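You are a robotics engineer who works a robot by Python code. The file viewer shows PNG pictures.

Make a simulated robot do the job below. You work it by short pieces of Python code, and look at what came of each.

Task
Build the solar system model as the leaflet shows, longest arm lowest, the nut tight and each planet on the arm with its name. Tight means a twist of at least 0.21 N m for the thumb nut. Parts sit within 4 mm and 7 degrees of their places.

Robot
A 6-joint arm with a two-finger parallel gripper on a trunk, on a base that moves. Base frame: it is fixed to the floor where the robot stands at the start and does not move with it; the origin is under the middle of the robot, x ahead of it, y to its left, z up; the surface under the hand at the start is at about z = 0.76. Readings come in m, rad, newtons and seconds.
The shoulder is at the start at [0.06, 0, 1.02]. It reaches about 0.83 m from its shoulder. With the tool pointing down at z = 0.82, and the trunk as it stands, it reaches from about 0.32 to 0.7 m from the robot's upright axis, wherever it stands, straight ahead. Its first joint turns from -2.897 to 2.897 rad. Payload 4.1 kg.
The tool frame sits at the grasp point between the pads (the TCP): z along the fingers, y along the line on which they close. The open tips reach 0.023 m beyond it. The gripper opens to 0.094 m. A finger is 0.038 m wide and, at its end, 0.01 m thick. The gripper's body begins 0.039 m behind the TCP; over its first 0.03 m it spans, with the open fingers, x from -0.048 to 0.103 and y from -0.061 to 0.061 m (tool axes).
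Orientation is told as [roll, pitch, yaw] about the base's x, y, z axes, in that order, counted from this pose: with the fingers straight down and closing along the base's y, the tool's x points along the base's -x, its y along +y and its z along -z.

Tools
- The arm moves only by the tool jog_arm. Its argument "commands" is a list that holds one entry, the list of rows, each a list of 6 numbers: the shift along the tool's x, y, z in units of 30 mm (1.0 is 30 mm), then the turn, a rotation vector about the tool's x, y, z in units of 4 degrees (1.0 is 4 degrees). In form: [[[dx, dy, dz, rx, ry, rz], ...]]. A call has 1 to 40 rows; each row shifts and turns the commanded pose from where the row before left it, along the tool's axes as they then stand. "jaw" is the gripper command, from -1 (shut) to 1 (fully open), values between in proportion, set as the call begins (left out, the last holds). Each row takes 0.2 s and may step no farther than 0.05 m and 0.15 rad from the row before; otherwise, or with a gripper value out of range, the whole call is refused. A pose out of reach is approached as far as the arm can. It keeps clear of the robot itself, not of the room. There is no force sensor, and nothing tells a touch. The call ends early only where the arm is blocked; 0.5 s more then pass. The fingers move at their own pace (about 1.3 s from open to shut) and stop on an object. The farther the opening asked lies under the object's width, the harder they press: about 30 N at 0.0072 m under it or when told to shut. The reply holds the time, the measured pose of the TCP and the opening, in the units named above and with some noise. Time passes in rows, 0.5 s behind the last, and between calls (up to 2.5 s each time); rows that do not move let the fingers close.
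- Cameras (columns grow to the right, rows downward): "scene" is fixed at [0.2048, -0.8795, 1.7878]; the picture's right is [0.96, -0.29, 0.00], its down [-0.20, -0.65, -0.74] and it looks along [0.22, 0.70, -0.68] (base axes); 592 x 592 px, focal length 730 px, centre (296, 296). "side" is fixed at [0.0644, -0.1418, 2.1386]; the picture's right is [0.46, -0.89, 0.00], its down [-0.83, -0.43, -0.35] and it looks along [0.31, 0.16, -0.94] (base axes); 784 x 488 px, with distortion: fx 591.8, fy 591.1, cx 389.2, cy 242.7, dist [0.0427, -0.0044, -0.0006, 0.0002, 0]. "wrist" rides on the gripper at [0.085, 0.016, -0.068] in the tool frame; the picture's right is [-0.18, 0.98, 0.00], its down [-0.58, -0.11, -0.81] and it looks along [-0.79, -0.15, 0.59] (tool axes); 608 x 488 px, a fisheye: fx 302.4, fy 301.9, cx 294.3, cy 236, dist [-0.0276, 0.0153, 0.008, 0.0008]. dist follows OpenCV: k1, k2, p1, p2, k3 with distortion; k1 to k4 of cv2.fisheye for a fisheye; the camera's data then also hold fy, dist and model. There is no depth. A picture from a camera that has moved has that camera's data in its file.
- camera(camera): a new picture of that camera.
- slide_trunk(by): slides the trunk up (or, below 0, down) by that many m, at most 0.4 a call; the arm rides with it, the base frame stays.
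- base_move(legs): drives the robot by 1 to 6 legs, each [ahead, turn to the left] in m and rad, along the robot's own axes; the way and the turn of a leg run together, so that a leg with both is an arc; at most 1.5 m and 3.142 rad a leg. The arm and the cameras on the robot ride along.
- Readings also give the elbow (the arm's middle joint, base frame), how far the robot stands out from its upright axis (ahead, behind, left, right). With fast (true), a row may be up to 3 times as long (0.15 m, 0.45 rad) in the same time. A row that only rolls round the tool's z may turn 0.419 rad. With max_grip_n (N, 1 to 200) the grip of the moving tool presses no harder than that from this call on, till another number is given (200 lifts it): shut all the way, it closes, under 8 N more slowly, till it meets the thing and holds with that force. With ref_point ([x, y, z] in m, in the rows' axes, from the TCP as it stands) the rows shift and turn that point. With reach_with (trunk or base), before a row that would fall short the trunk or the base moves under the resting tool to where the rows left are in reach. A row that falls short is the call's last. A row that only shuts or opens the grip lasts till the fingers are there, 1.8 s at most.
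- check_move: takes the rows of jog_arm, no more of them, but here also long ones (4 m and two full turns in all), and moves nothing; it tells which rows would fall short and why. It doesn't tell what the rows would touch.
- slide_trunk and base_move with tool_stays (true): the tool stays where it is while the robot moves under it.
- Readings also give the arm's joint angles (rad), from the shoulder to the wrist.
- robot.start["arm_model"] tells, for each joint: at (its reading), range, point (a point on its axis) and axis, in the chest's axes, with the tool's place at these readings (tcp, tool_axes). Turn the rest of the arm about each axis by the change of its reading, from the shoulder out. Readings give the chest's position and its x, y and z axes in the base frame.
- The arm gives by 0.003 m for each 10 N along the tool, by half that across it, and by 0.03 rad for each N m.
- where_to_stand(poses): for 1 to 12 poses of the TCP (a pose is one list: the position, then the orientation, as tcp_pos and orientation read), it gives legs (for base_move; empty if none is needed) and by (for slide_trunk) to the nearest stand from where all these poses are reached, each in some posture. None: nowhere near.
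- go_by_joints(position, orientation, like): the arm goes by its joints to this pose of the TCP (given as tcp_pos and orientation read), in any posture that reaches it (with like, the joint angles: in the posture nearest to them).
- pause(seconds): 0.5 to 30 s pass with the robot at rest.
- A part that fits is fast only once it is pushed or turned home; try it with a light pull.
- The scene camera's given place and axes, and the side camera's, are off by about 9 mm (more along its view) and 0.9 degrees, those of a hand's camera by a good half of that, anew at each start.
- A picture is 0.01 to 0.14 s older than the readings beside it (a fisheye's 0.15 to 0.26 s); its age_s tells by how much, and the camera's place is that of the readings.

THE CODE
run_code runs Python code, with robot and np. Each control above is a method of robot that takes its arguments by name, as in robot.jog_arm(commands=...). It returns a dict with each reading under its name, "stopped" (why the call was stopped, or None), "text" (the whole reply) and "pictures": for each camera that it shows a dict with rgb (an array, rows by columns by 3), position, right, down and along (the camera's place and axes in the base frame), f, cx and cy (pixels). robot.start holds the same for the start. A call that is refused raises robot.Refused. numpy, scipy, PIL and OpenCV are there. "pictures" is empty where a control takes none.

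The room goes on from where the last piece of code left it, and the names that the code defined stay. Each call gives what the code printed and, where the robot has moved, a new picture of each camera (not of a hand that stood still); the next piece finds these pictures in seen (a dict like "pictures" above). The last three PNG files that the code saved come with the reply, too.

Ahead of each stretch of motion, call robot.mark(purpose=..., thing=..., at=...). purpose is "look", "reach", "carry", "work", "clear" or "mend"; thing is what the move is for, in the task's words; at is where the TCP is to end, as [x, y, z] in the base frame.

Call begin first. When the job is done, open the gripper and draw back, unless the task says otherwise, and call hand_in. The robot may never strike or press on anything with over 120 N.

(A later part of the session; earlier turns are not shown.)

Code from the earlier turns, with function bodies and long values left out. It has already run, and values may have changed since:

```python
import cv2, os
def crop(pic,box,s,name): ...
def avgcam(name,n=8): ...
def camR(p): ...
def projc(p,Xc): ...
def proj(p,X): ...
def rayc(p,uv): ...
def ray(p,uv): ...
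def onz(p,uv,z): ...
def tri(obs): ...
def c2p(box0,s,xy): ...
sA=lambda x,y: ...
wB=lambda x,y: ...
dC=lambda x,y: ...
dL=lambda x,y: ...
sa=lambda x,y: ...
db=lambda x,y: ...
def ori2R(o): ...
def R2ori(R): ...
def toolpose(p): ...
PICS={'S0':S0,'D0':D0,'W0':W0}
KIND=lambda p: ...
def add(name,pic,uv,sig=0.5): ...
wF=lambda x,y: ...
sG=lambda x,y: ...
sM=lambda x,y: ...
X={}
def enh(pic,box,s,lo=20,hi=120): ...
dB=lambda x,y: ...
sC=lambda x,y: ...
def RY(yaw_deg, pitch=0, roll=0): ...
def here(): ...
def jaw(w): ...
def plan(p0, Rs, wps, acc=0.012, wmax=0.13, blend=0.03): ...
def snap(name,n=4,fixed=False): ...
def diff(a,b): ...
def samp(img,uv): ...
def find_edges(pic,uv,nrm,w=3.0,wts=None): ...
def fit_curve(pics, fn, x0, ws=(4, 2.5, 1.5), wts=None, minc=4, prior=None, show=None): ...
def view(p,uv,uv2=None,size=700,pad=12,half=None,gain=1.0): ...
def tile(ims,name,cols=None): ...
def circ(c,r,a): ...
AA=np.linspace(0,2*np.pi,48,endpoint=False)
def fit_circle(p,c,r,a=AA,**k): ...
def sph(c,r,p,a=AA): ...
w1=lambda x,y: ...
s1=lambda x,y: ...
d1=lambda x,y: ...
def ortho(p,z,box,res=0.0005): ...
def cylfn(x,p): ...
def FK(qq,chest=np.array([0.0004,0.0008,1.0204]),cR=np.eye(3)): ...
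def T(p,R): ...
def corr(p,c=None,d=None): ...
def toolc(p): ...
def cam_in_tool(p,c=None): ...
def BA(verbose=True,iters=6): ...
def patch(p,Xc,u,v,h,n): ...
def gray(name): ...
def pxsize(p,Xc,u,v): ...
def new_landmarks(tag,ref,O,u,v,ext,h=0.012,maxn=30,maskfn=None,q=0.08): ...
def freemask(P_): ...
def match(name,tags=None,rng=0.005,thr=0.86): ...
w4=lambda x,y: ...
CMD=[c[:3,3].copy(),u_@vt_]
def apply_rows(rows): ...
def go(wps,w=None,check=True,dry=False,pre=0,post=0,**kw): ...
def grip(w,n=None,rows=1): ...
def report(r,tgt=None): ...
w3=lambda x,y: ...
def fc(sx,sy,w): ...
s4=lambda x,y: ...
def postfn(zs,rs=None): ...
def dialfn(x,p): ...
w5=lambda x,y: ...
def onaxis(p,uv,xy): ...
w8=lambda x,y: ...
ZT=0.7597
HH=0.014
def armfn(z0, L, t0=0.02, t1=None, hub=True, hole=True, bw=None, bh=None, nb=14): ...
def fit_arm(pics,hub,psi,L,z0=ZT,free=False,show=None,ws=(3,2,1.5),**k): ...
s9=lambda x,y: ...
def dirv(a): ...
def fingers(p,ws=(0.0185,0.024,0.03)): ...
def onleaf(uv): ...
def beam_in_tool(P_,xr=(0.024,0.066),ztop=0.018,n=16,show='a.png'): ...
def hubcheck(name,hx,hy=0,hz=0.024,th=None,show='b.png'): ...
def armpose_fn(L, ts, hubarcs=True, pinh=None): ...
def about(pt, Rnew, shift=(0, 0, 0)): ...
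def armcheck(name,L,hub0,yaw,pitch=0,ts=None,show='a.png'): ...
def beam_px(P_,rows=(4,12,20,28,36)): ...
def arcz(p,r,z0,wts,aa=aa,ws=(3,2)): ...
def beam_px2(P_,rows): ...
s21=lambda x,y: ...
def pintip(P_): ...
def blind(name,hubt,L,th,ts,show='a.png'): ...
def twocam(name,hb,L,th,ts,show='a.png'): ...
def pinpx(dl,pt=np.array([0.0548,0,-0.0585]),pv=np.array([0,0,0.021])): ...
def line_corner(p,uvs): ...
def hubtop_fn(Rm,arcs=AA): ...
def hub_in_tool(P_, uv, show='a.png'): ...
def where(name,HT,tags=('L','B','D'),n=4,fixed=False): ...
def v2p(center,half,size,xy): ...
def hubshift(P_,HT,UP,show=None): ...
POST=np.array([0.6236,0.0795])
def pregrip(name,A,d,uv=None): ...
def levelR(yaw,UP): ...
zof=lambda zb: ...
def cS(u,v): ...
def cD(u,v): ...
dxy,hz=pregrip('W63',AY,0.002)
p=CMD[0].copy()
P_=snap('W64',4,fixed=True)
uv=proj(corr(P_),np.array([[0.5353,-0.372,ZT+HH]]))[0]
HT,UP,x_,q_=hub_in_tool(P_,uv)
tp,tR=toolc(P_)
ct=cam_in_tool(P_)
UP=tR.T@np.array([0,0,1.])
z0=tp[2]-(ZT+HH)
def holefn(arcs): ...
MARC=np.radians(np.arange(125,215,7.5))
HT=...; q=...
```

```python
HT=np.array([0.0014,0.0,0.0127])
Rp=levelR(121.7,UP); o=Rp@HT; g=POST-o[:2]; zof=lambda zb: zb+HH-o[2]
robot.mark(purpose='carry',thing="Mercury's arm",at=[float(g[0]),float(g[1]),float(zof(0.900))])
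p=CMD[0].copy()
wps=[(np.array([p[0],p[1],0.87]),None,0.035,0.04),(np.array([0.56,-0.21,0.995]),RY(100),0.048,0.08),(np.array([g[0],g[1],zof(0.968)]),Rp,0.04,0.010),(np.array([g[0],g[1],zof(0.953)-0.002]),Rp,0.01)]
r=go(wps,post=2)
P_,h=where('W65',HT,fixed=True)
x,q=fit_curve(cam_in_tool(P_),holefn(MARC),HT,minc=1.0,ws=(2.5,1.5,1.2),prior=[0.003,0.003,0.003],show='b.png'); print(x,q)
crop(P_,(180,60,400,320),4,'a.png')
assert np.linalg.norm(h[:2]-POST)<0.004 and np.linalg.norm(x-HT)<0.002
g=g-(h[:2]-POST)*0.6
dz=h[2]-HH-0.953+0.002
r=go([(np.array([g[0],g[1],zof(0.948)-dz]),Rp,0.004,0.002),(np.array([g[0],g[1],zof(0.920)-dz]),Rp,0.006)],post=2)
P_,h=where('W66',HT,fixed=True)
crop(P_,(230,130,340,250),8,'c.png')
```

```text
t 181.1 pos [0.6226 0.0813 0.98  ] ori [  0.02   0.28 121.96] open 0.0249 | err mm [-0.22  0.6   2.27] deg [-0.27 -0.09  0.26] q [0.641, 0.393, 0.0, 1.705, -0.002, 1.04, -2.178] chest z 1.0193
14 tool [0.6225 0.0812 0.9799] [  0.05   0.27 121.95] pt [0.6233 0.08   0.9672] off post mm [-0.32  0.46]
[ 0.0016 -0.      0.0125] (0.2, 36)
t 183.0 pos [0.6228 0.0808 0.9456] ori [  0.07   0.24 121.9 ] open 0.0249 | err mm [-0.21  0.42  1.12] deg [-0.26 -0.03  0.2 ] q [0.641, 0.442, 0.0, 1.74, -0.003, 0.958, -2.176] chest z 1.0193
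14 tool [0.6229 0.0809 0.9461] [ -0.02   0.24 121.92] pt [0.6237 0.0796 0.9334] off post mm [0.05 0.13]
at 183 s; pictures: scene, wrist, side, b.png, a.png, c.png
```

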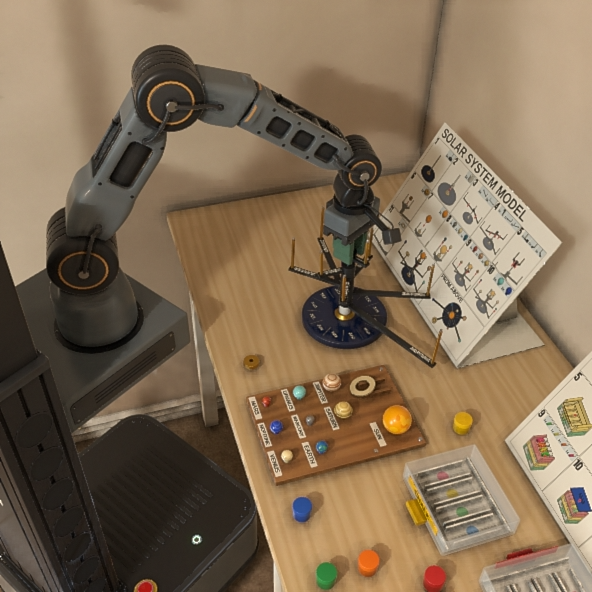

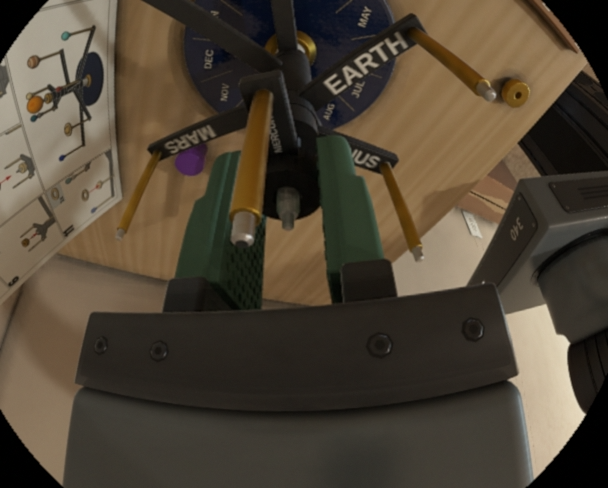

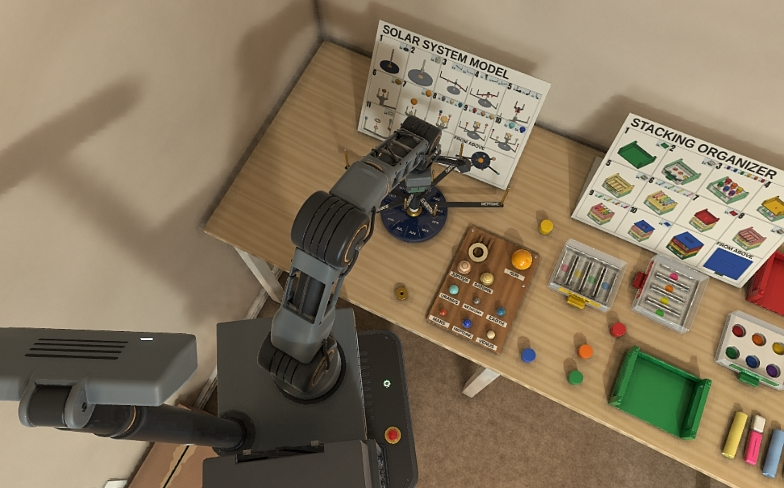

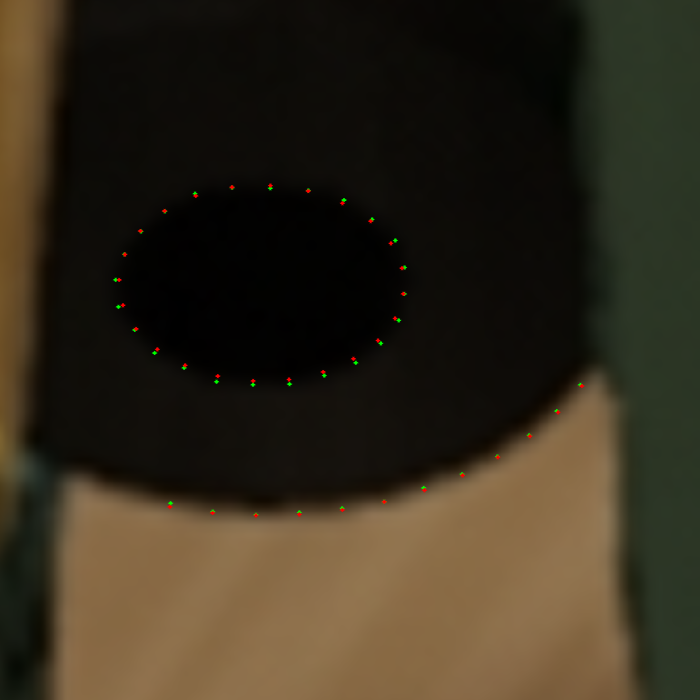

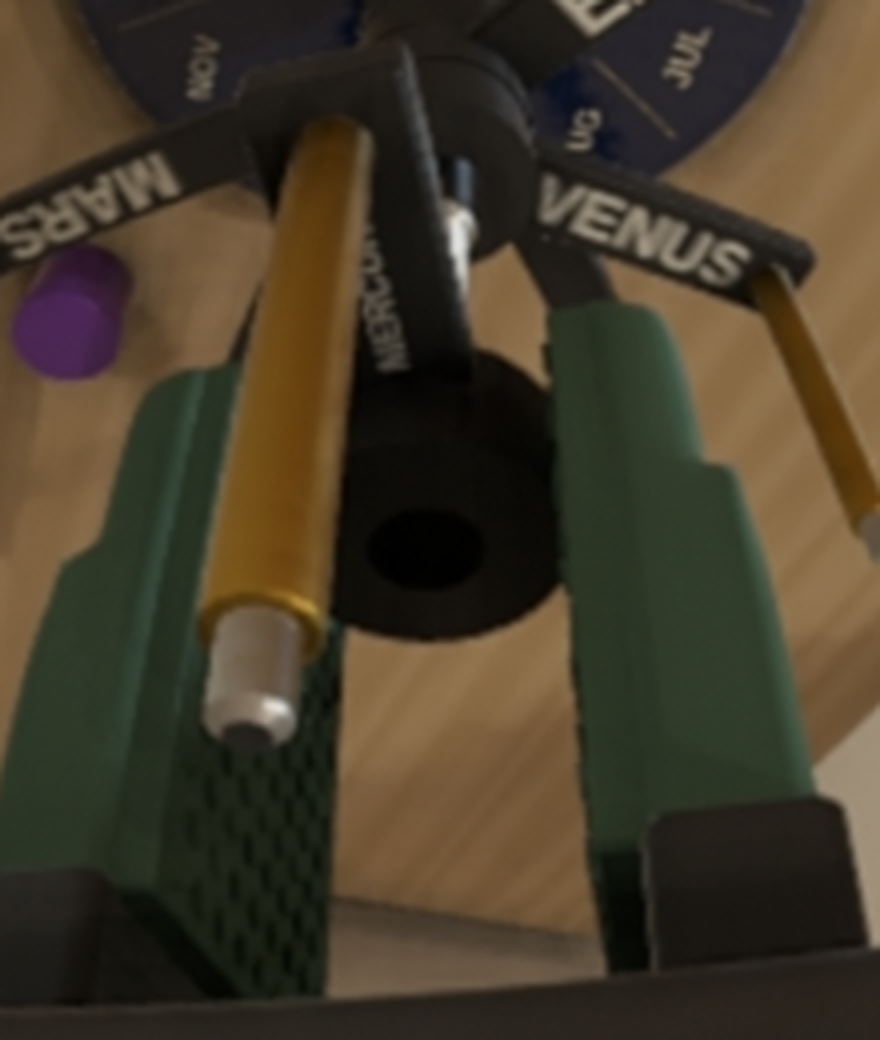

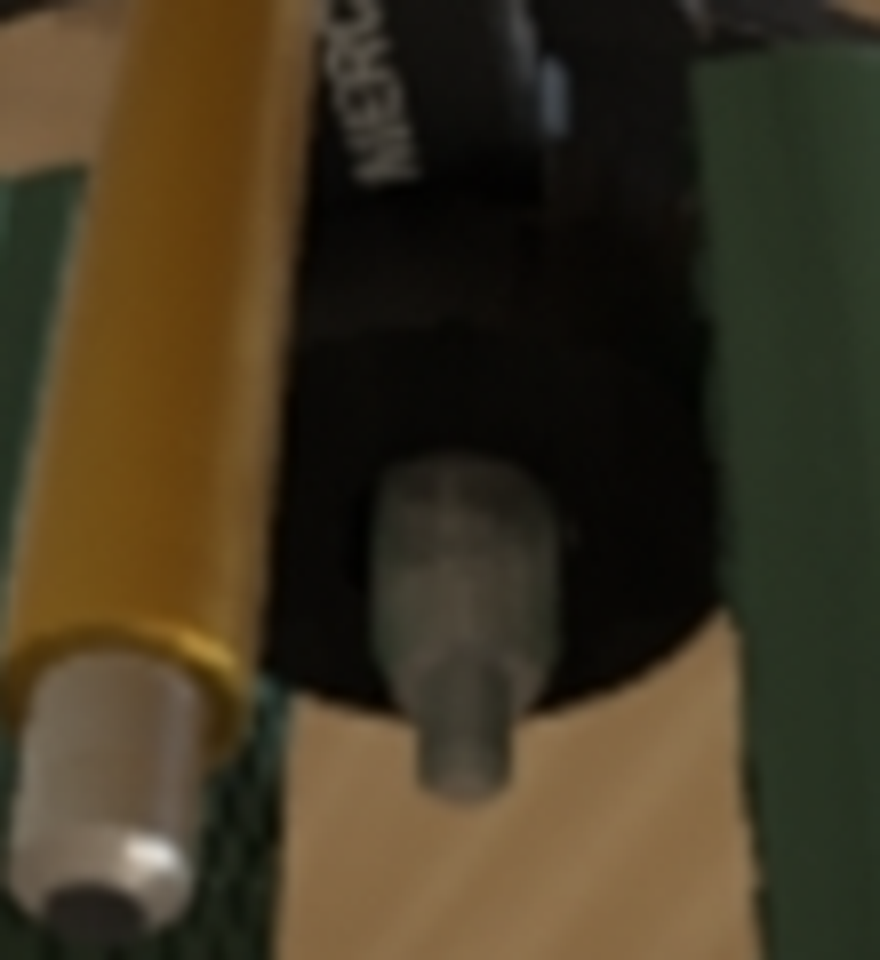

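```python
dz=h[2]-HH-0.920+dz
r=go([(np.array([g[0],g[1],zof(0.8985)-dz]),Rp,0.004)],post=2)
P_,h=where('W67',HT,fixed=True)
x,q=fit_curve(cam_in_tool(P_),holefn(MARC),HT,minc=1.0,ws=(2.5,1.5,1.2),prior=[0.003,0.003,0.003]); print(x,q)
crop(P_,(180,60,400,320),4,'a.png')
ims=[]
for k in ['W39','W41','W43','W53','W55','W62','W66','W67','S67','D67']:
    pc=corr(PICS[k]); uv=proj(pc,np.array([[0.4148,0.009,0.767]]))
    ims.append(view(pc,uv,size=350,half=24 if k[0]=='W' else 12))
tile(ims,'b.png',cols=5)
```

```text
t 184.7 pos [0.6227 0.0798 0.9268] ori [  0.06   0.28 121.88] open 0.0249 | err mm [-0.34 -0.6   3.2 ] deg [-0.29 -0.06  0.18] q [0.641, 0.471, 0.0, 1.761, -0.003, 0.908, -2.178] chest z 1.0193
12 tool [0.6226 0.0803 0.9267] [ -0.02   0.19 121.94] pt [0.6234 0.0791 0.914 ] off post mm [-0.23 -0.42]
[0.0021 0.0001 0.0122] (0.18, 33)
at 185 s; pictures: scene, wrist, side, a.png, b.png
```

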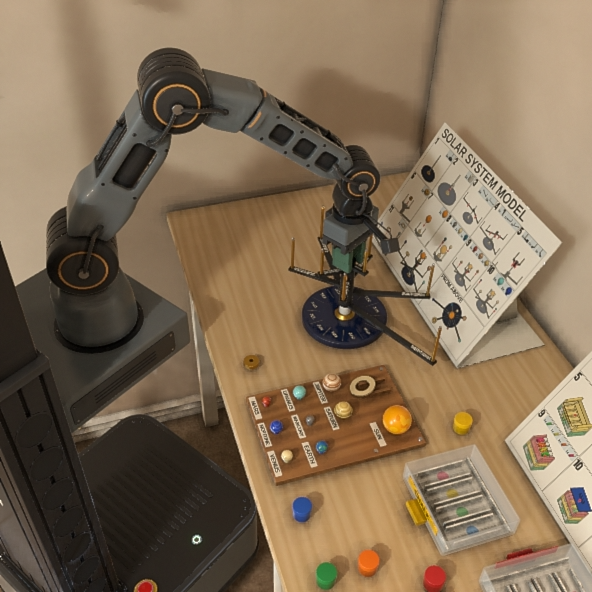

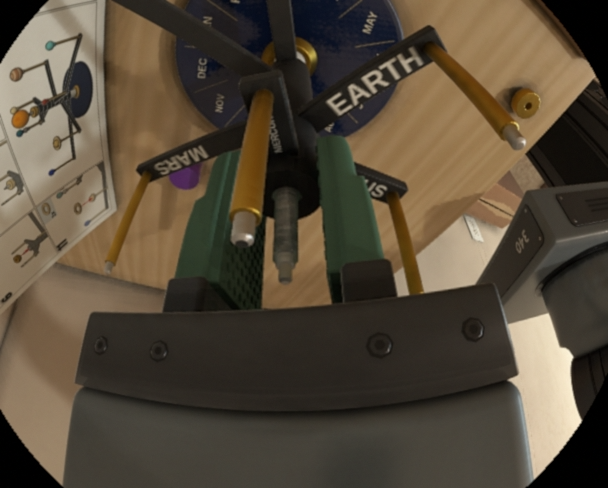

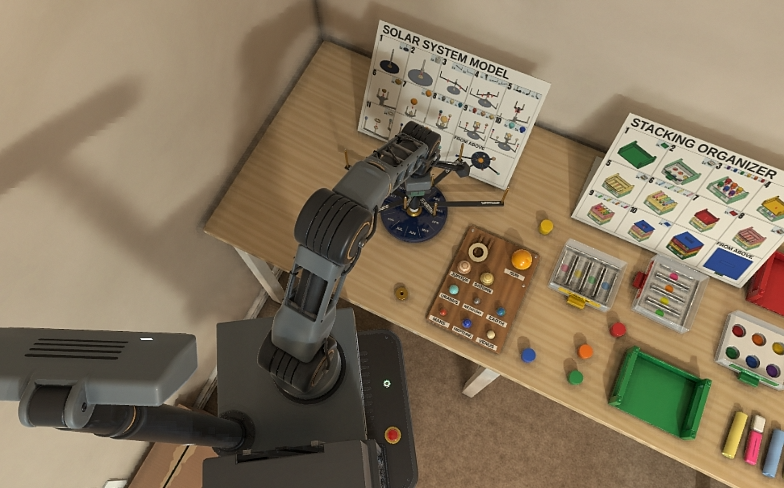

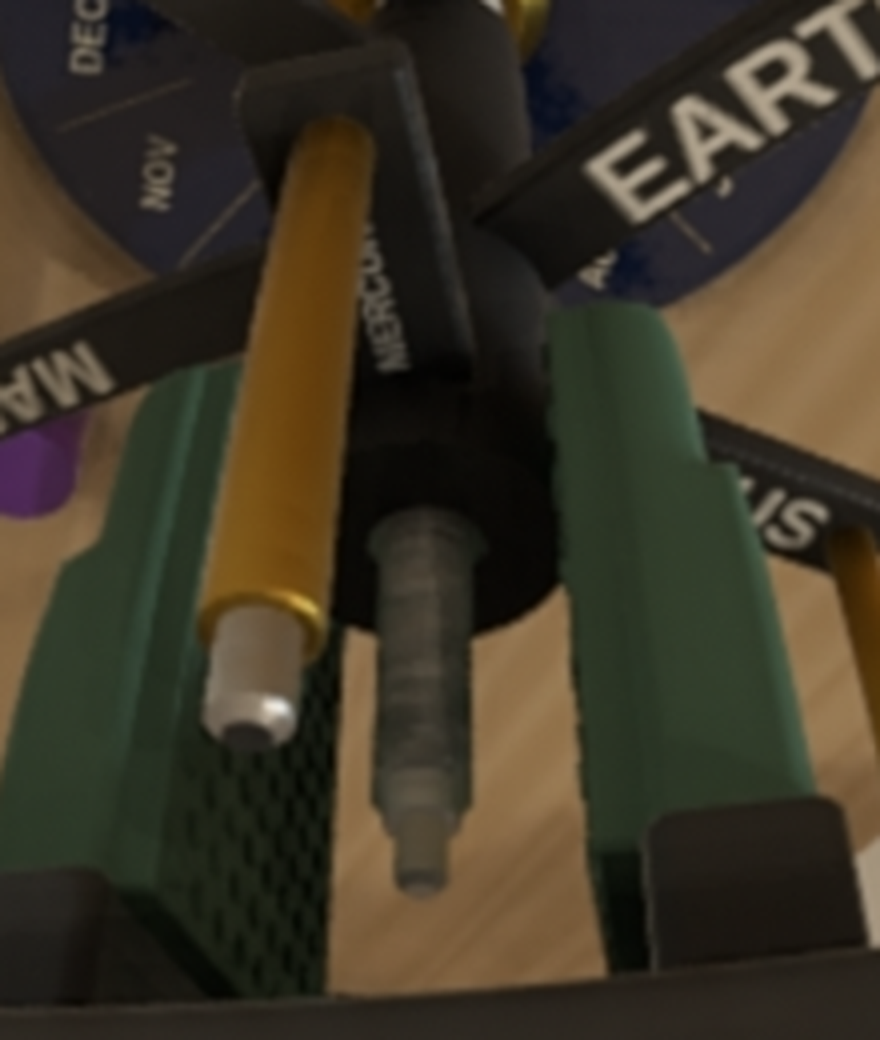

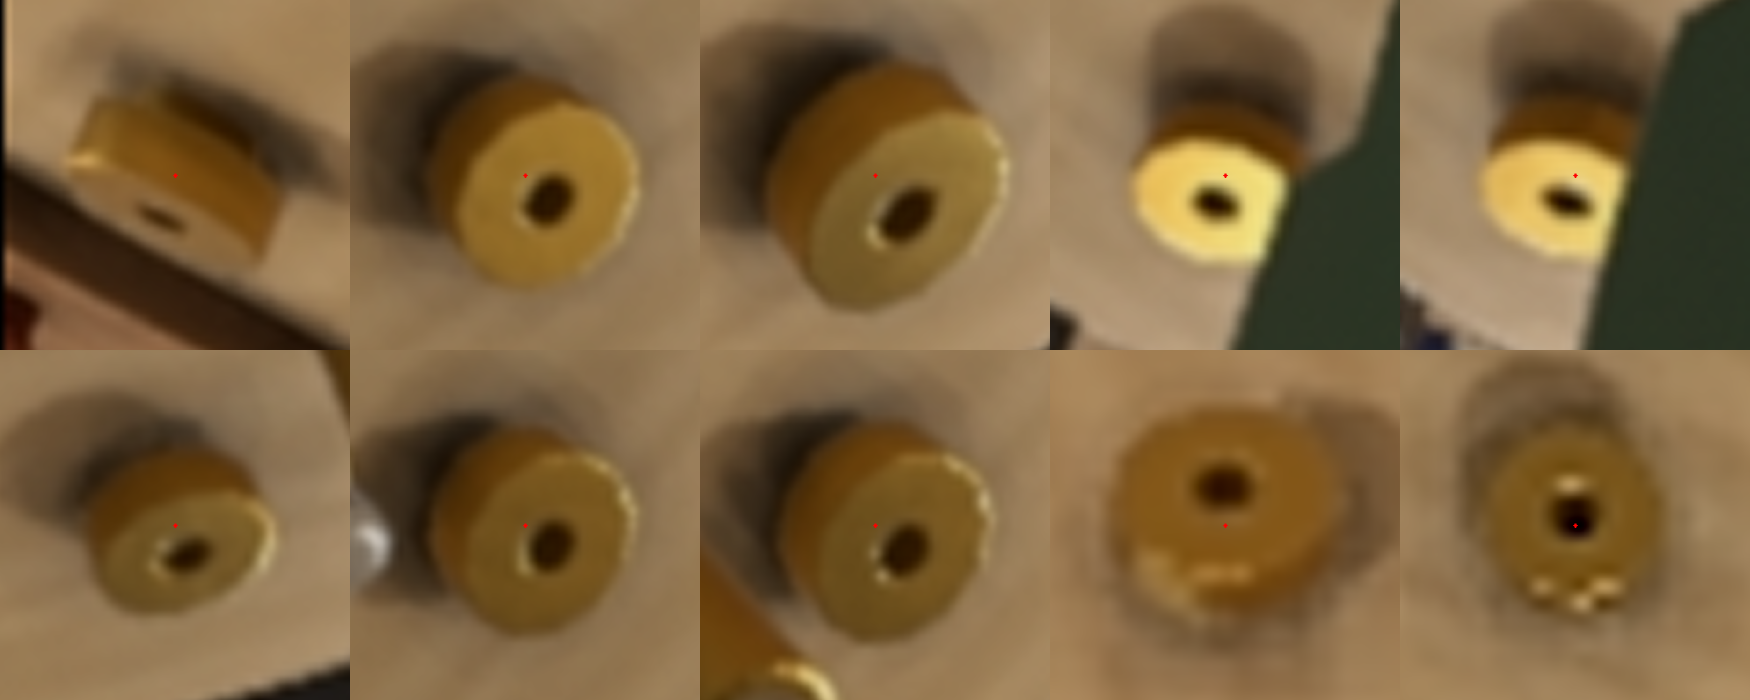

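```python
def nutfn(x,p):
    P1,(N1,T1)=circ((0,0,0),x[3],AA); return np.array(x[:3])+P1,(N1,T1)
pics=[PICS[k] for k in ['W41','W43','W53','W62','W66','W67']]
x,q=fit_curve(pics,nutfn,[0.4148,0.009,0.7745,0.0138],ws=(2.5,1.5,1.2),minc=3,show='a.png'); print(x,q)
# rectified leaflet panels from the best wrist pictures
L0,L1,L2,L3=[X['leaf%d'%i] for i in range(4)]
def rect(k,u0,u1,v0,v1,W=700):
    pc=corr(PICS[k]); H=int(W*(v1-v0)*0.30/((u1-u0)*0.42))
    uu,vv=np.meshgrid(np.linspace(u0,u1,W),np.linspace(v0,v1,H))
    P=(L0*(1-uu[...,None])+L1*uu[...,None])*(1-vv[...,None])+(L3*(1-uu[...,None])+L2*uu[...,None])*vv[...,None]
    uv=proj(pc,P.reshape(-1,3)).reshape(H,W,2).astype(np.float32)
    return cv2.remap(np.clip(pc['rgb'],0,255).astype(np.uint8),uv[...,0],uv[...,1],cv2.INTER_CUBIC)
best=[]
c6=(L0*0.88+L1*0.12)*0.45+(L3*0.88+L2*0.12)*0.55
for k in PICS:
    if k[0]=='W':
        pc=corr(PICS[k]); d=c6-pc['position']
        if d@pc['along']>0.3*np.linalg.norm(d):
            uv=proj(pc,c6[None])[0]
            if 10<uv[0]<598 and 10<uv[1]<478 and freemask(PICS[k])[int(uv[1]),int(uv[0])]: best.append((round(float(np.linalg.norm(d)),3),k))
best.sort(); print(best)
tile([rect(k,0,0.45,0.38,0.72) for _,k in best[:4]],'b.png',cols=2)
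```

```text
[0.4158 0.0096 0.7743 0.0142] (0.28, 271)
[(0.313, 'W34'), (0.328, 'W33'), (0.337, 'W5'), (0.337, 'W67'), (0.344, 'W66'), (0.357, 'W65'), (0.365, 'W4'), (0.509, 'W1')]
at 185 s; pictures: b.png
```

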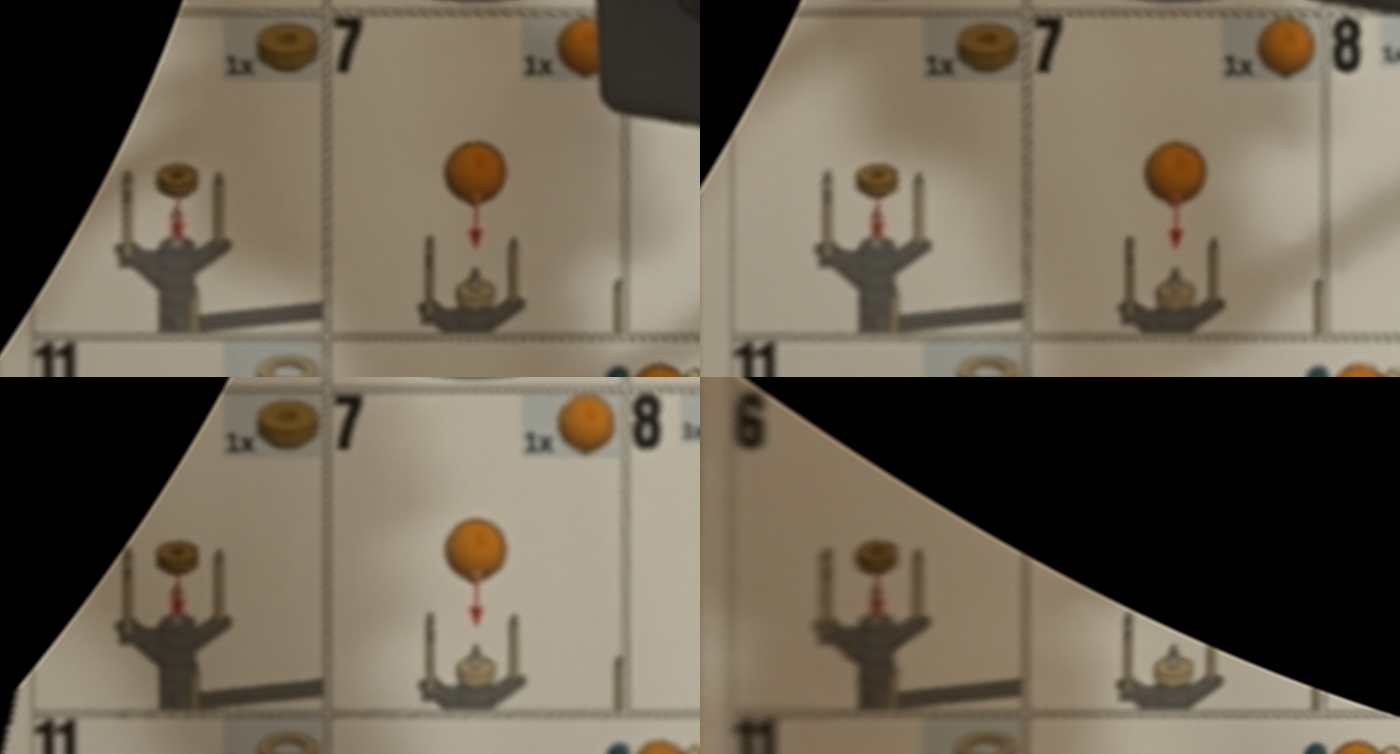

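```python
print({k:round(PICS[k].get('opening',-1),4) for k in PICS if k[0]=='W'})
crop(PICS['W57'],(320,120,440,320),6,'a.png')
crop(PICS['W57'],(130,140,260,320),6,'b.png')
crop(PICS['W44'],(300,120,420,320),6,'c.png')
```

```text
{'W0': 0.094, 'W1': 0.0504, 'W2': 0.0504, 'W3': 0.0202, 'W4': 0.0202, 'W5': 0.0202, 'W6': 0.0202, 'W7': 0.02, 'W8': 0.036, 'W9': 0.036, 'W10': 0.0325, 'W11': 0.0207, 'W12': 0.017, 'W13': 0.017, 'W14': 0.0123, 'W15': 0.0122, 'W16': 0.0122, 'W17': 0.0122, 'W18': 0.0118, 'W19': 0.0118, 'W20': 0.0118, 'W21': 0.0118, 'W22': 0.0397, 'W23': 0.0397, 'W24': 0.0118, 'W25': 0.0118, 'W26': 0.0118, 'W27': 0.0118, 'W28': 0.0118, 'W29': 0.0118, 'W30': 0.0118, 'W31': 0.04, 'W32': 0.0118, 'W33': 0.0118, 'W34': 0.0118, 'W35': 0.0118, 'W36': 0.0118, 'W37': 0.0118, 'W38': 0.0297, 'W39': 0.012, 'W40': 0.012, 'W41': 0.012, 'W42': 0.012, 'W43': 0.012, 'W44': 0.0301, 'W45': 0.0116, 'W46': 0.0116, 'W47': 0.0116, 'W48': 0.0116, 'W49': 0.0116, 'W50': 0.0419, 'W51': 0.0249, 'W52': 0.0249, 'W53': 0.0249, 'W54': 0.0249, 'W55': 0.0249, 'W56': 0.0419, 'W57': 0.0419, 'W58': 0.0242, 'W59': 0.0242, 'W60': 0.0242, 'W61': 0.0242, 'W62': 0.0242, 'W63': 0.0397, 'W64': 0.0249, 'W65': 0.0249, 'W66': 0.0249, 'W67': 0.0249}
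at 185 s; pictures: a.png, b.png, c.png
```

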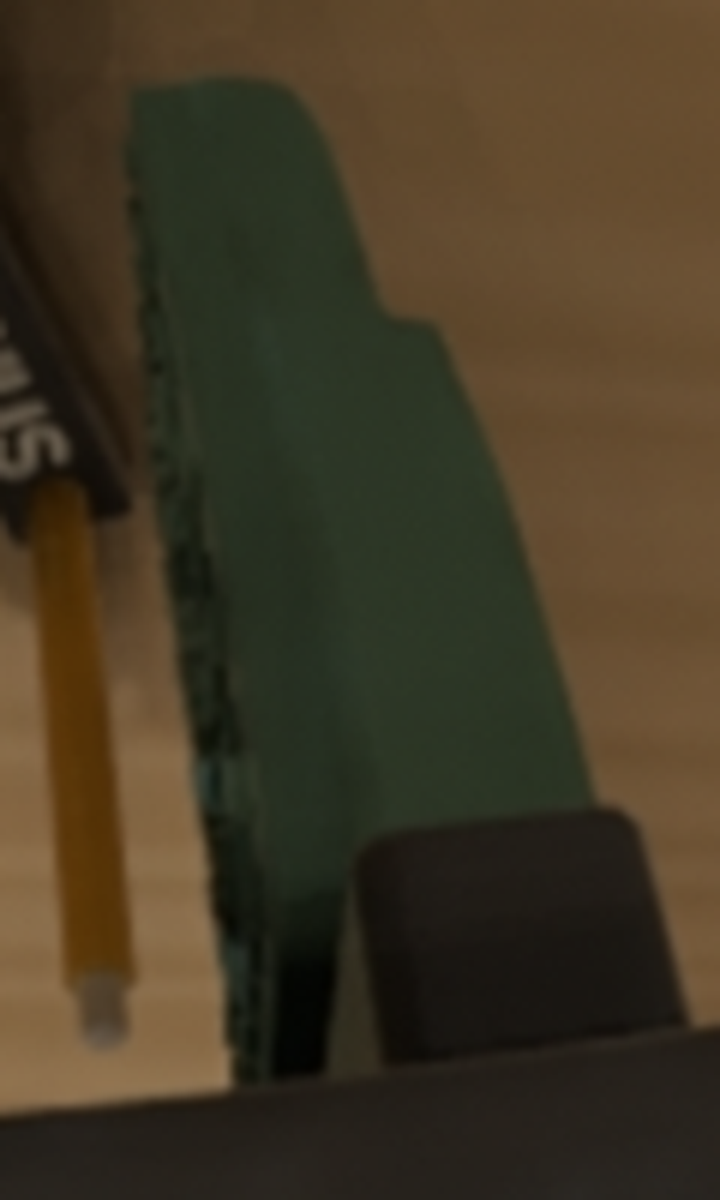

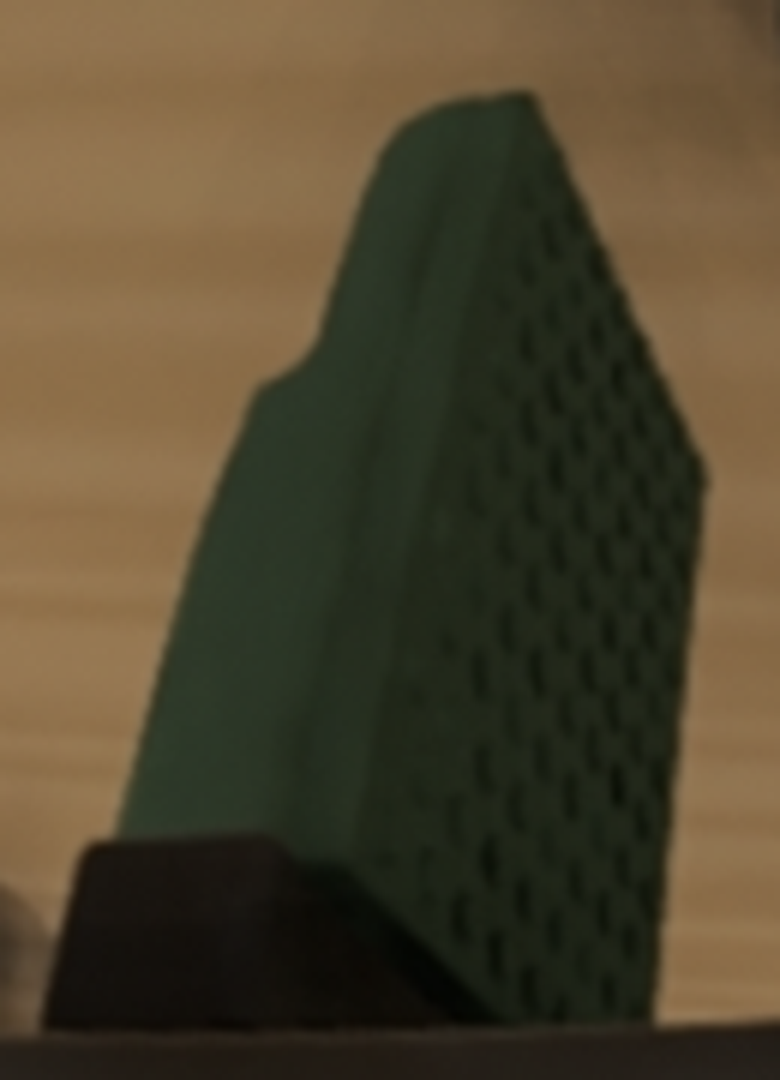

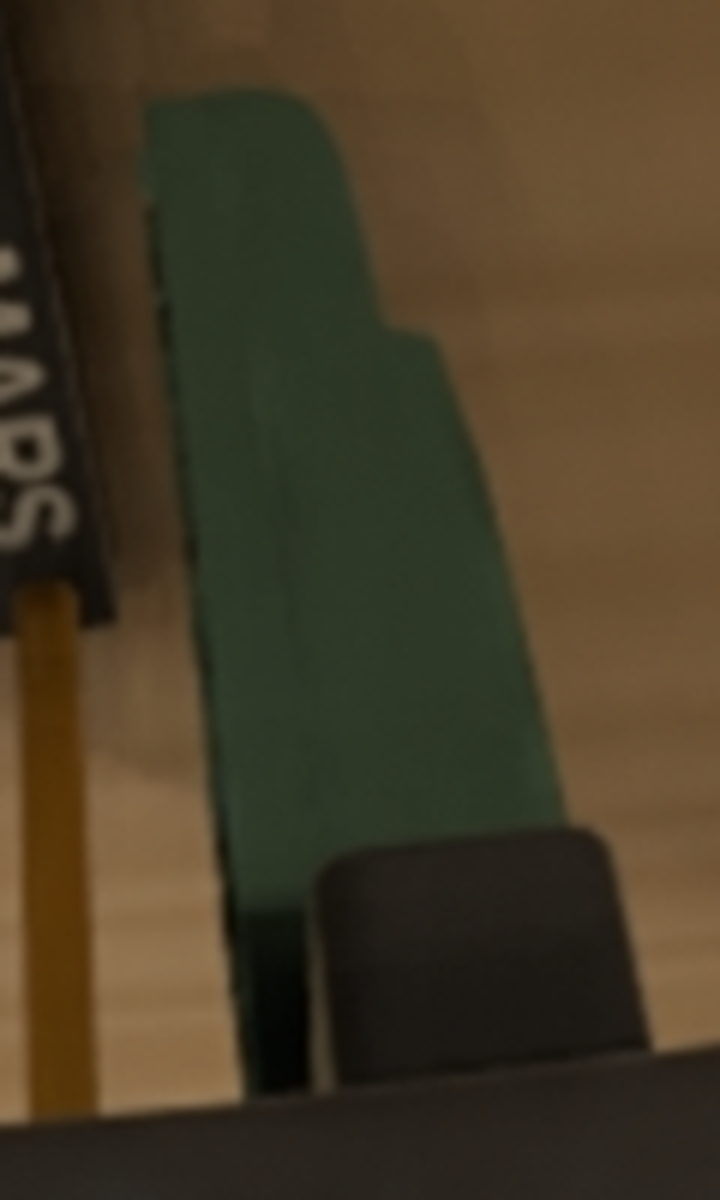

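```python
def cp(box,s,u,v): return (box[0]+(u+0.5)/s-0.5,box[1]+(v+0.5)/s-0.5)
ct=cam_in_tool(PICS['W57'])
def trif(obs):
    A=np.zeros((3,3)); b=np.zeros(3)
    for side,op,uv in obs:
        d=ray(ct,uv).copy(); c=np.array(ct['position']).copy()
        if side<0: d[1]*=-1; c[1]*=-1
        c[1]-=op/2
        M=np.eye(3)-np.outer(d,d); A+=M; b+=M@c
    return np.round(np.linalg.solve(A,b)*1000,1)
bR,bL,bC=(320,120),(130,140),(300,120)
for n,a,b,c in (('tip inner',(135,88),(535,92),(146,98)),('step outer',(438,322),(257,388),(438,335)),('step inner',(385,315),(318,350),(385,328)),('bracket',(632,812),(85,848),(603,833))):
    print(n,trif([(1,0.0419,cp(bR,6,*a)),(-1,0.0419,cp(bL,6,*b)),(1,0.0301,cp(bC,6,*c))]))
def onx(uv,x):
    d=ray(ct,uv); return np.round((ct['position']+d*(x-ct['position'][0])/d[0])*1000,1)
for xx in (0.017,0.019):
    print('x',xx)
    for u,v in ((300,98),(340,185),(385,315),(438,322),(480,420),(530,580),(595,800)): print('  R',onx(cp(bR,6,u,v),xx)-[0,20.95,0])
    for u,v in ((385,150),(350,240),(318,350),(257,388),(215,490),(165,650),(117,835)): print('  L',onx(cp(bL,6,u,v),xx)+[0,20.95,0])
# Mercury's pin in the hand (W65): base on the beam's top, z = HT+0.008
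ct2=cam_in_tool(PICS['W65'])
b=(180,60)
pb=onz(ct2,cp(b,4,338,150),0.0126+0.008); print('pin base',pb, 'L',np.linalg.norm(pb[:2]-HT[:2]))
d=ray(ct2,cp(b,4,248,735)); t=(pb[0]-ct2['position'][0])/d[0]; print('pin top',ct2['position']+t*d)
```

```text
tip inner [16.7  1.3 24.7]
step outer [17.4 13.6  1.7]
step inner [15.2 11.6  5.3]
bracket [ 18.4  15.2 -27.1]
x 0.017
  R [17.   10.55 21.6 ]
  R [17.   11.15 13.4 ]
  R [17.   11.25  3.  ]
  R [17.   13.75  2.1 ]
  R [17.   14.25 -4.7 ]
  R [ 17.    14.25 -14.3 ]
  R [ 17.    14.35 -25.5 ]
  L [ 17.   -10.45  20.9 ]
  L [ 17.   -10.75  13.  ]
  L [ 17.   -10.45   4.1 ]
  L [ 17.   -13.85   2.  ]
  L [ 17.   -14.55  -5.1 ]
  L [ 17.   -14.65 -15.2 ]
  L [ 17.   -14.55 -25.6 ]
x 0.019
  R [19.   10.05 18.9 ]
  R [19.   10.65 10.9 ]
  R [19.   10.75  0.9 ]
  R [19.   13.15  0.  ]
  R [19.   13.65 -6.5 ]
  R [ 19.    13.65 -15.8 ]
  R [ 19.    13.75 -26.7 ]
  L [19.   -8.85 18.2 ]
  L [19.   -9.15 10.5 ]
  L [19.   -8.85  1.9 ]
  L [ 19.   -12.15  -0.1 ]
  L [ 19.   -12.85  -6.9 ]
  L [ 19.   -12.95 -16.7 ]
  L [ 19.   -12.85 -26.8 ]
pin base [0.0375 0.0005 0.0206] L 0.03614702659029992
pin top [ 0.0375  0.0001 -0.0321]
at 185 s; pictures: none, as the robot has not moved
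```

```python
NUT=np.array([0.4158,0.0096])
p=CMD[0].copy()
wp1=[(np.array([p[0],p[1],0.985]),RY(121.7),0.035)]
wp2=[(np.array([NUT[0],NUT[1],0.98]),RY(138),0.048,0.08),(np.array([NUT[0],NUT[1],0.82]),None,0.035)]
go(wp1+wp2+[(np.array([NUT[0],NUT[1],0.786]),None,0.03)],dry=True)
robot.mark(purpose='clear',thing="Mercury's arm",at=[float(p[0]),float(p[1]),0.985])
r=go(wp1,w=0.041,pre=2)
robot.mark(purpose='reach',thing="thumb nut",at=[float(NUT[0]),float(NUT[1]),0.789])
r=go(wp2,post=2)
P_=snap('W68',4,fixed=True)
print(match('W68',tags=('L','B','D'))); BA(0,3); tp,tR=toolc(P_)
x,q=fit_curve(P_,nutfn,[0.4158,0.0096,0.7743,0.0142],ws=(4,2.5,1.5),minc=3,prior=[1,1,0.0003,0.0003],show='b.png'); print(x,q,tp,x[:2]-tp[:2])
crop(P_,(220,80,360,200),7,'a.png')
crop(PICS['S68'],(280,200,420,340),6,'c.png')
```

```text
CHECK 15 every row is in reach
t 186.9 pos [0.6226 0.0795 0.9861] ori [ -0.05   0.3  121.94] open 0.0410 | err mm [-0.49 -0.89  1.06] deg [-0.23 -0.2   0.24] q [0.642, 0.382, 0.0, 1.696, -0.002, 1.061, -2.18] chest z 1.0193
t 190.0 pos [0.4169 0.0092 0.8224] ori [  0.07   0.47 138.21] open 0.0410 | err mm [ 1.15 -0.36  2.39] deg [-0.36 -0.3   0.21] q [0.948, 0.309, 0.0, 2.506, -0.009, 0.321, -2.763] chest z 1.0193
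0
[0.4161 0.0095 0.7743 0.0143] (0.29, 45) [0.4169 0.0092 0.8224] [-0.0008  0.0003]
at 190 s; pictures: scene, wrist, side, b.png, a.png, c.png
```

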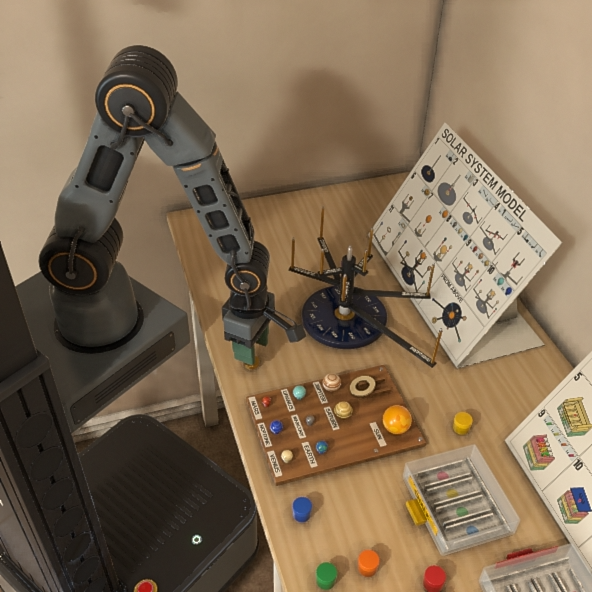

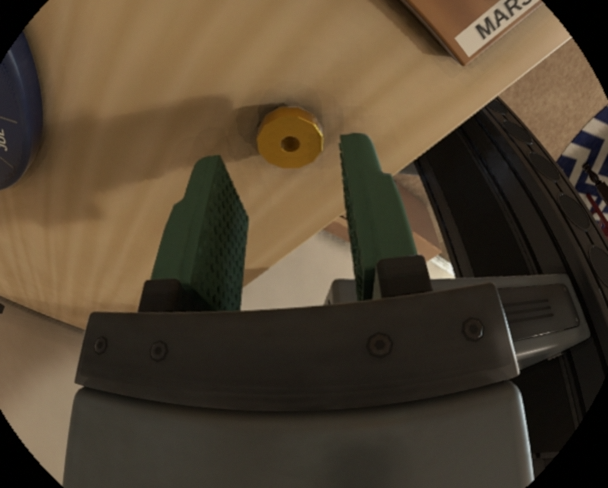

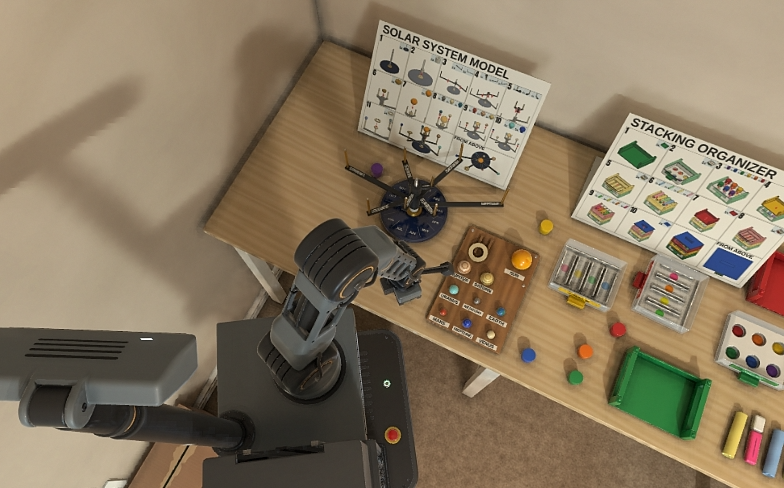

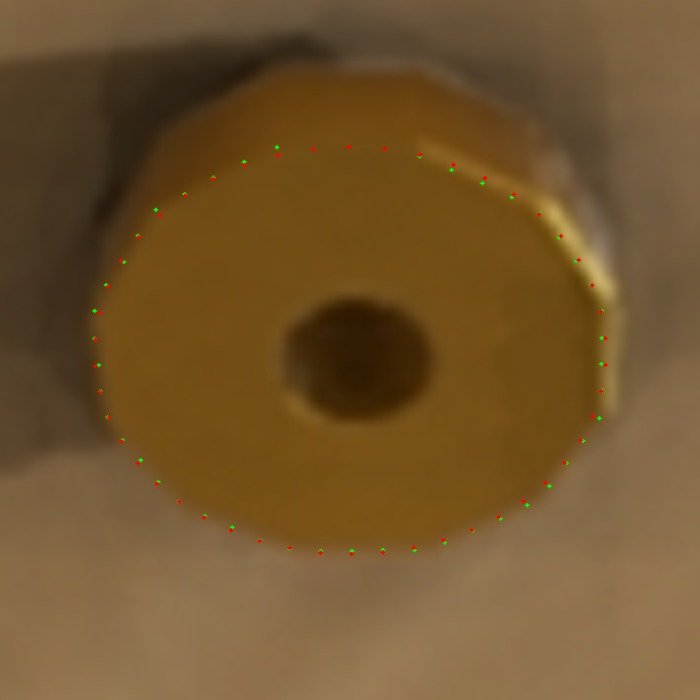

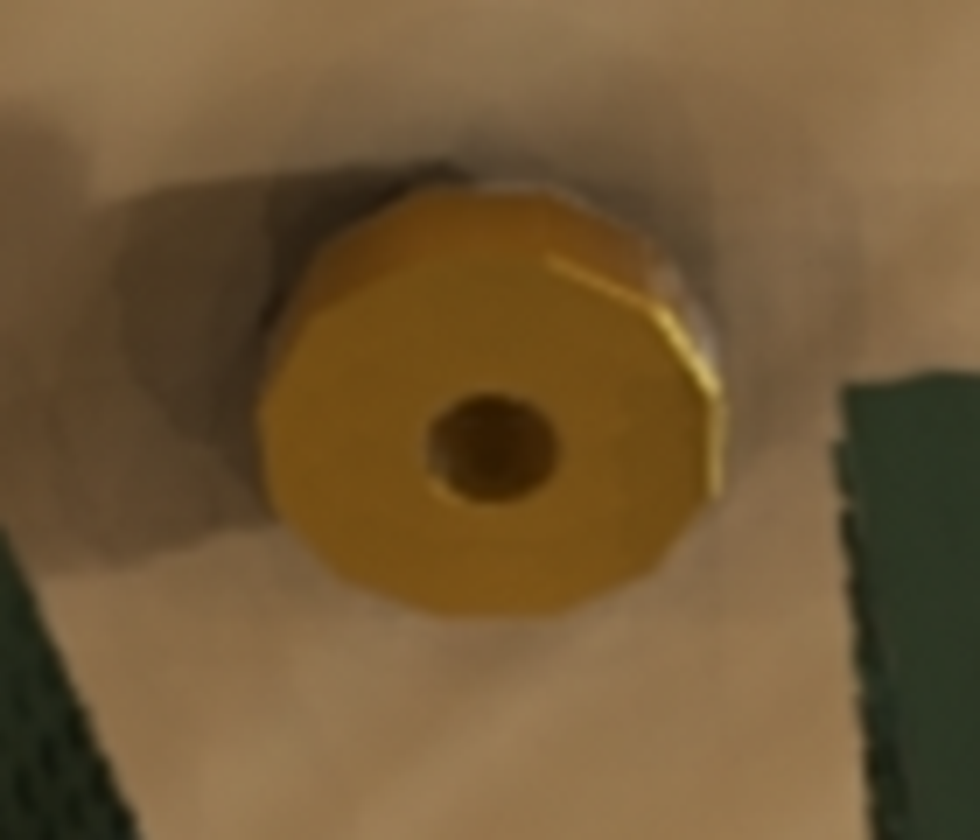

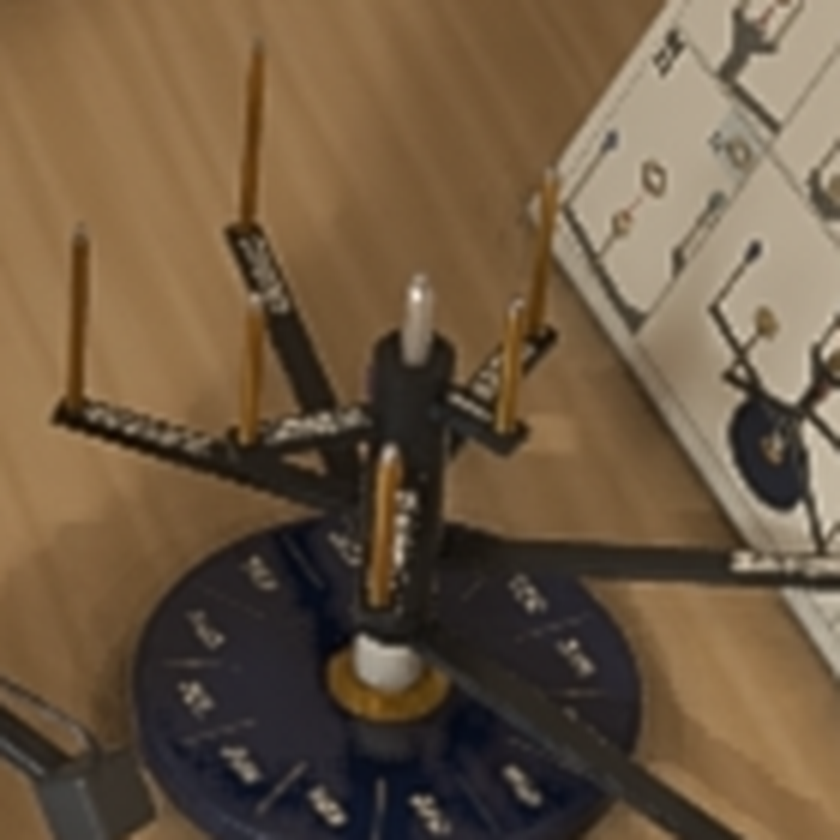

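```python
def gon(c,a,ph,ks=range(12),ts=(-0.6,0,0.6)):
    P=[];N=[];T=[]
    for k in ks:
        an=ph+k*np.pi/6; n=np.array([np.cos(an),np.sin(an),0]); t=np.array([-n[1],n[0],0])
        for s in ts: P.append(np.array(c)+a*n+s*a*np.tan(np.pi/12)*t); N.append(n); T.append(t)
    return np.array(P),np.array(N),np.array(T)
def gonfn(x,p):
    P1,N1,T1=gon(x[:3],x[3],x[4]*10); P2,(N2,T2)=circ(x[:3],x[5],AA[::2])
    return np.vstack([P1,P2]),(np.vstack([N1,N2]),np.vstack([T1,T2]))
pc=corr(P_)
vs=[(555,257),(660,307),(722,390),(720,497),(655,575),(560,615),(440,615),(340,578),(275,515),(258,405),(310,315),(425,255)]
W=np.array([onz(pc,cp((220,80),7,*v),0.7743) for v in vs]); c=W.mean(0); an=np.degrees(np.arctan2(W[:,1]-c[1],W[:,0]-c[0]))
print(c,np.round(np.linalg.norm(W-c,axis=1),4),np.round(an%30,1))
ph=np.degrees(np.angle(np.exp(1j*np.radians(an)*12).mean()))/12+15
x,q=fit_curve(P_,gonfn,[c[0],c[1],0.7743,0.0145,np.radians(ph)/10,0.004],ws=(2,1.5,1.2),minc=2,prior=[1,1,0.0003,1,1,1],show='b.png'); print(x,q,np.degrees(x[4]*10))
```

```text
[0.4158 0.0091 0.7743] [0.0148 0.0148 0.015  0.0151 0.015  0.0148 0.0146 0.0148 0.0152 0.0151 0.0151 0.0151] [23.1 24.7 25.9 23.  23.2 25.1 23.  23.8 27.7 23.6 24.4 22.9]
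[0.416  0.0092 0.7743 0.0144 0.0135 0.0042] (0.15, 58) 7.732824436536751
at 190 s; pictures: b.png
```

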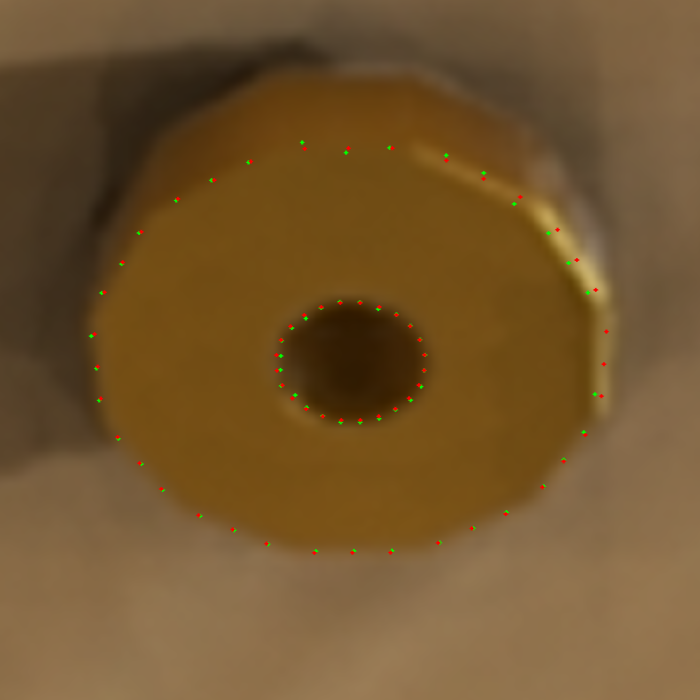

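```python
p=CMD[0].copy(); p[:2]+=x[:2]-tp[:2]
r=go([(np.array([p[0],p[1],0.7868]),RY(128.3),0.012)],post=0)
r=grip(0.0,rows=2)
P_=snap('W69',4,fixed=True)
tp,tR=toolc(P_); ct=cam_in_tool(P_); UP=tR.T@np.array([0,0,1.]); z0=tp[2]-0.7743
def gont(ks):
    def fn(x,p):
        P1,N1,T1=gon(x[:3],0.0144,x[3]*10,ks); P2,(N2,T2)=circ(x[:3],0.0042,AA[::2])
        return np.vstack([P1,P2]),(np.vstack([N1,N2]),np.vstack([T1,T2]))
    return fn
c0=tR.T@(np.array([0.416,0.0092,0.7743])-tp); print(c0)
x,q=fit_curve(ct,gont([10,11,0,1,2,5,6,7,8]),[c0[0],0,z0,0],ws=(4,2.5,1.5),minc=2,prior=[1,1,0.0005,1],show='b.png'); print(x,q,z0)
NT=x[:3].copy()
crop(P_,(200,100,380,280),5,'a.png')
```

```text
t 191.4 pos [0.4162 0.0068 0.7886] ori [ -0.05   0.33 128.5 ] open 0.0410 | err mm [ 1.38 -2.78  1.83] deg [-0.23 -0.24  0.2 ] q [0.953, 0.44, 0.0, 2.489, -0.014, 0.209, -2.594] chest z 1.0193
t 192.6 pos [0.4162 0.0068 0.7886] ori [ -0.05   0.33 128.5 ] open 0.0282 | err mm [ 1.38 -2.79  1.82] deg [-0.23 -0.25  0.2 ] q [0.953, 0.44, 0.0, 2.489, -0.014, 0.209, -2.594] chest z 1.0193
[-0.0021 -0.0013  0.0143]
[-0.0014  0.0002  0.0144  0.001 ] (0.17, 49) 0.0143177112576377
at 193 s; pictures: scene, wrist, side, b.png, a.png
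```

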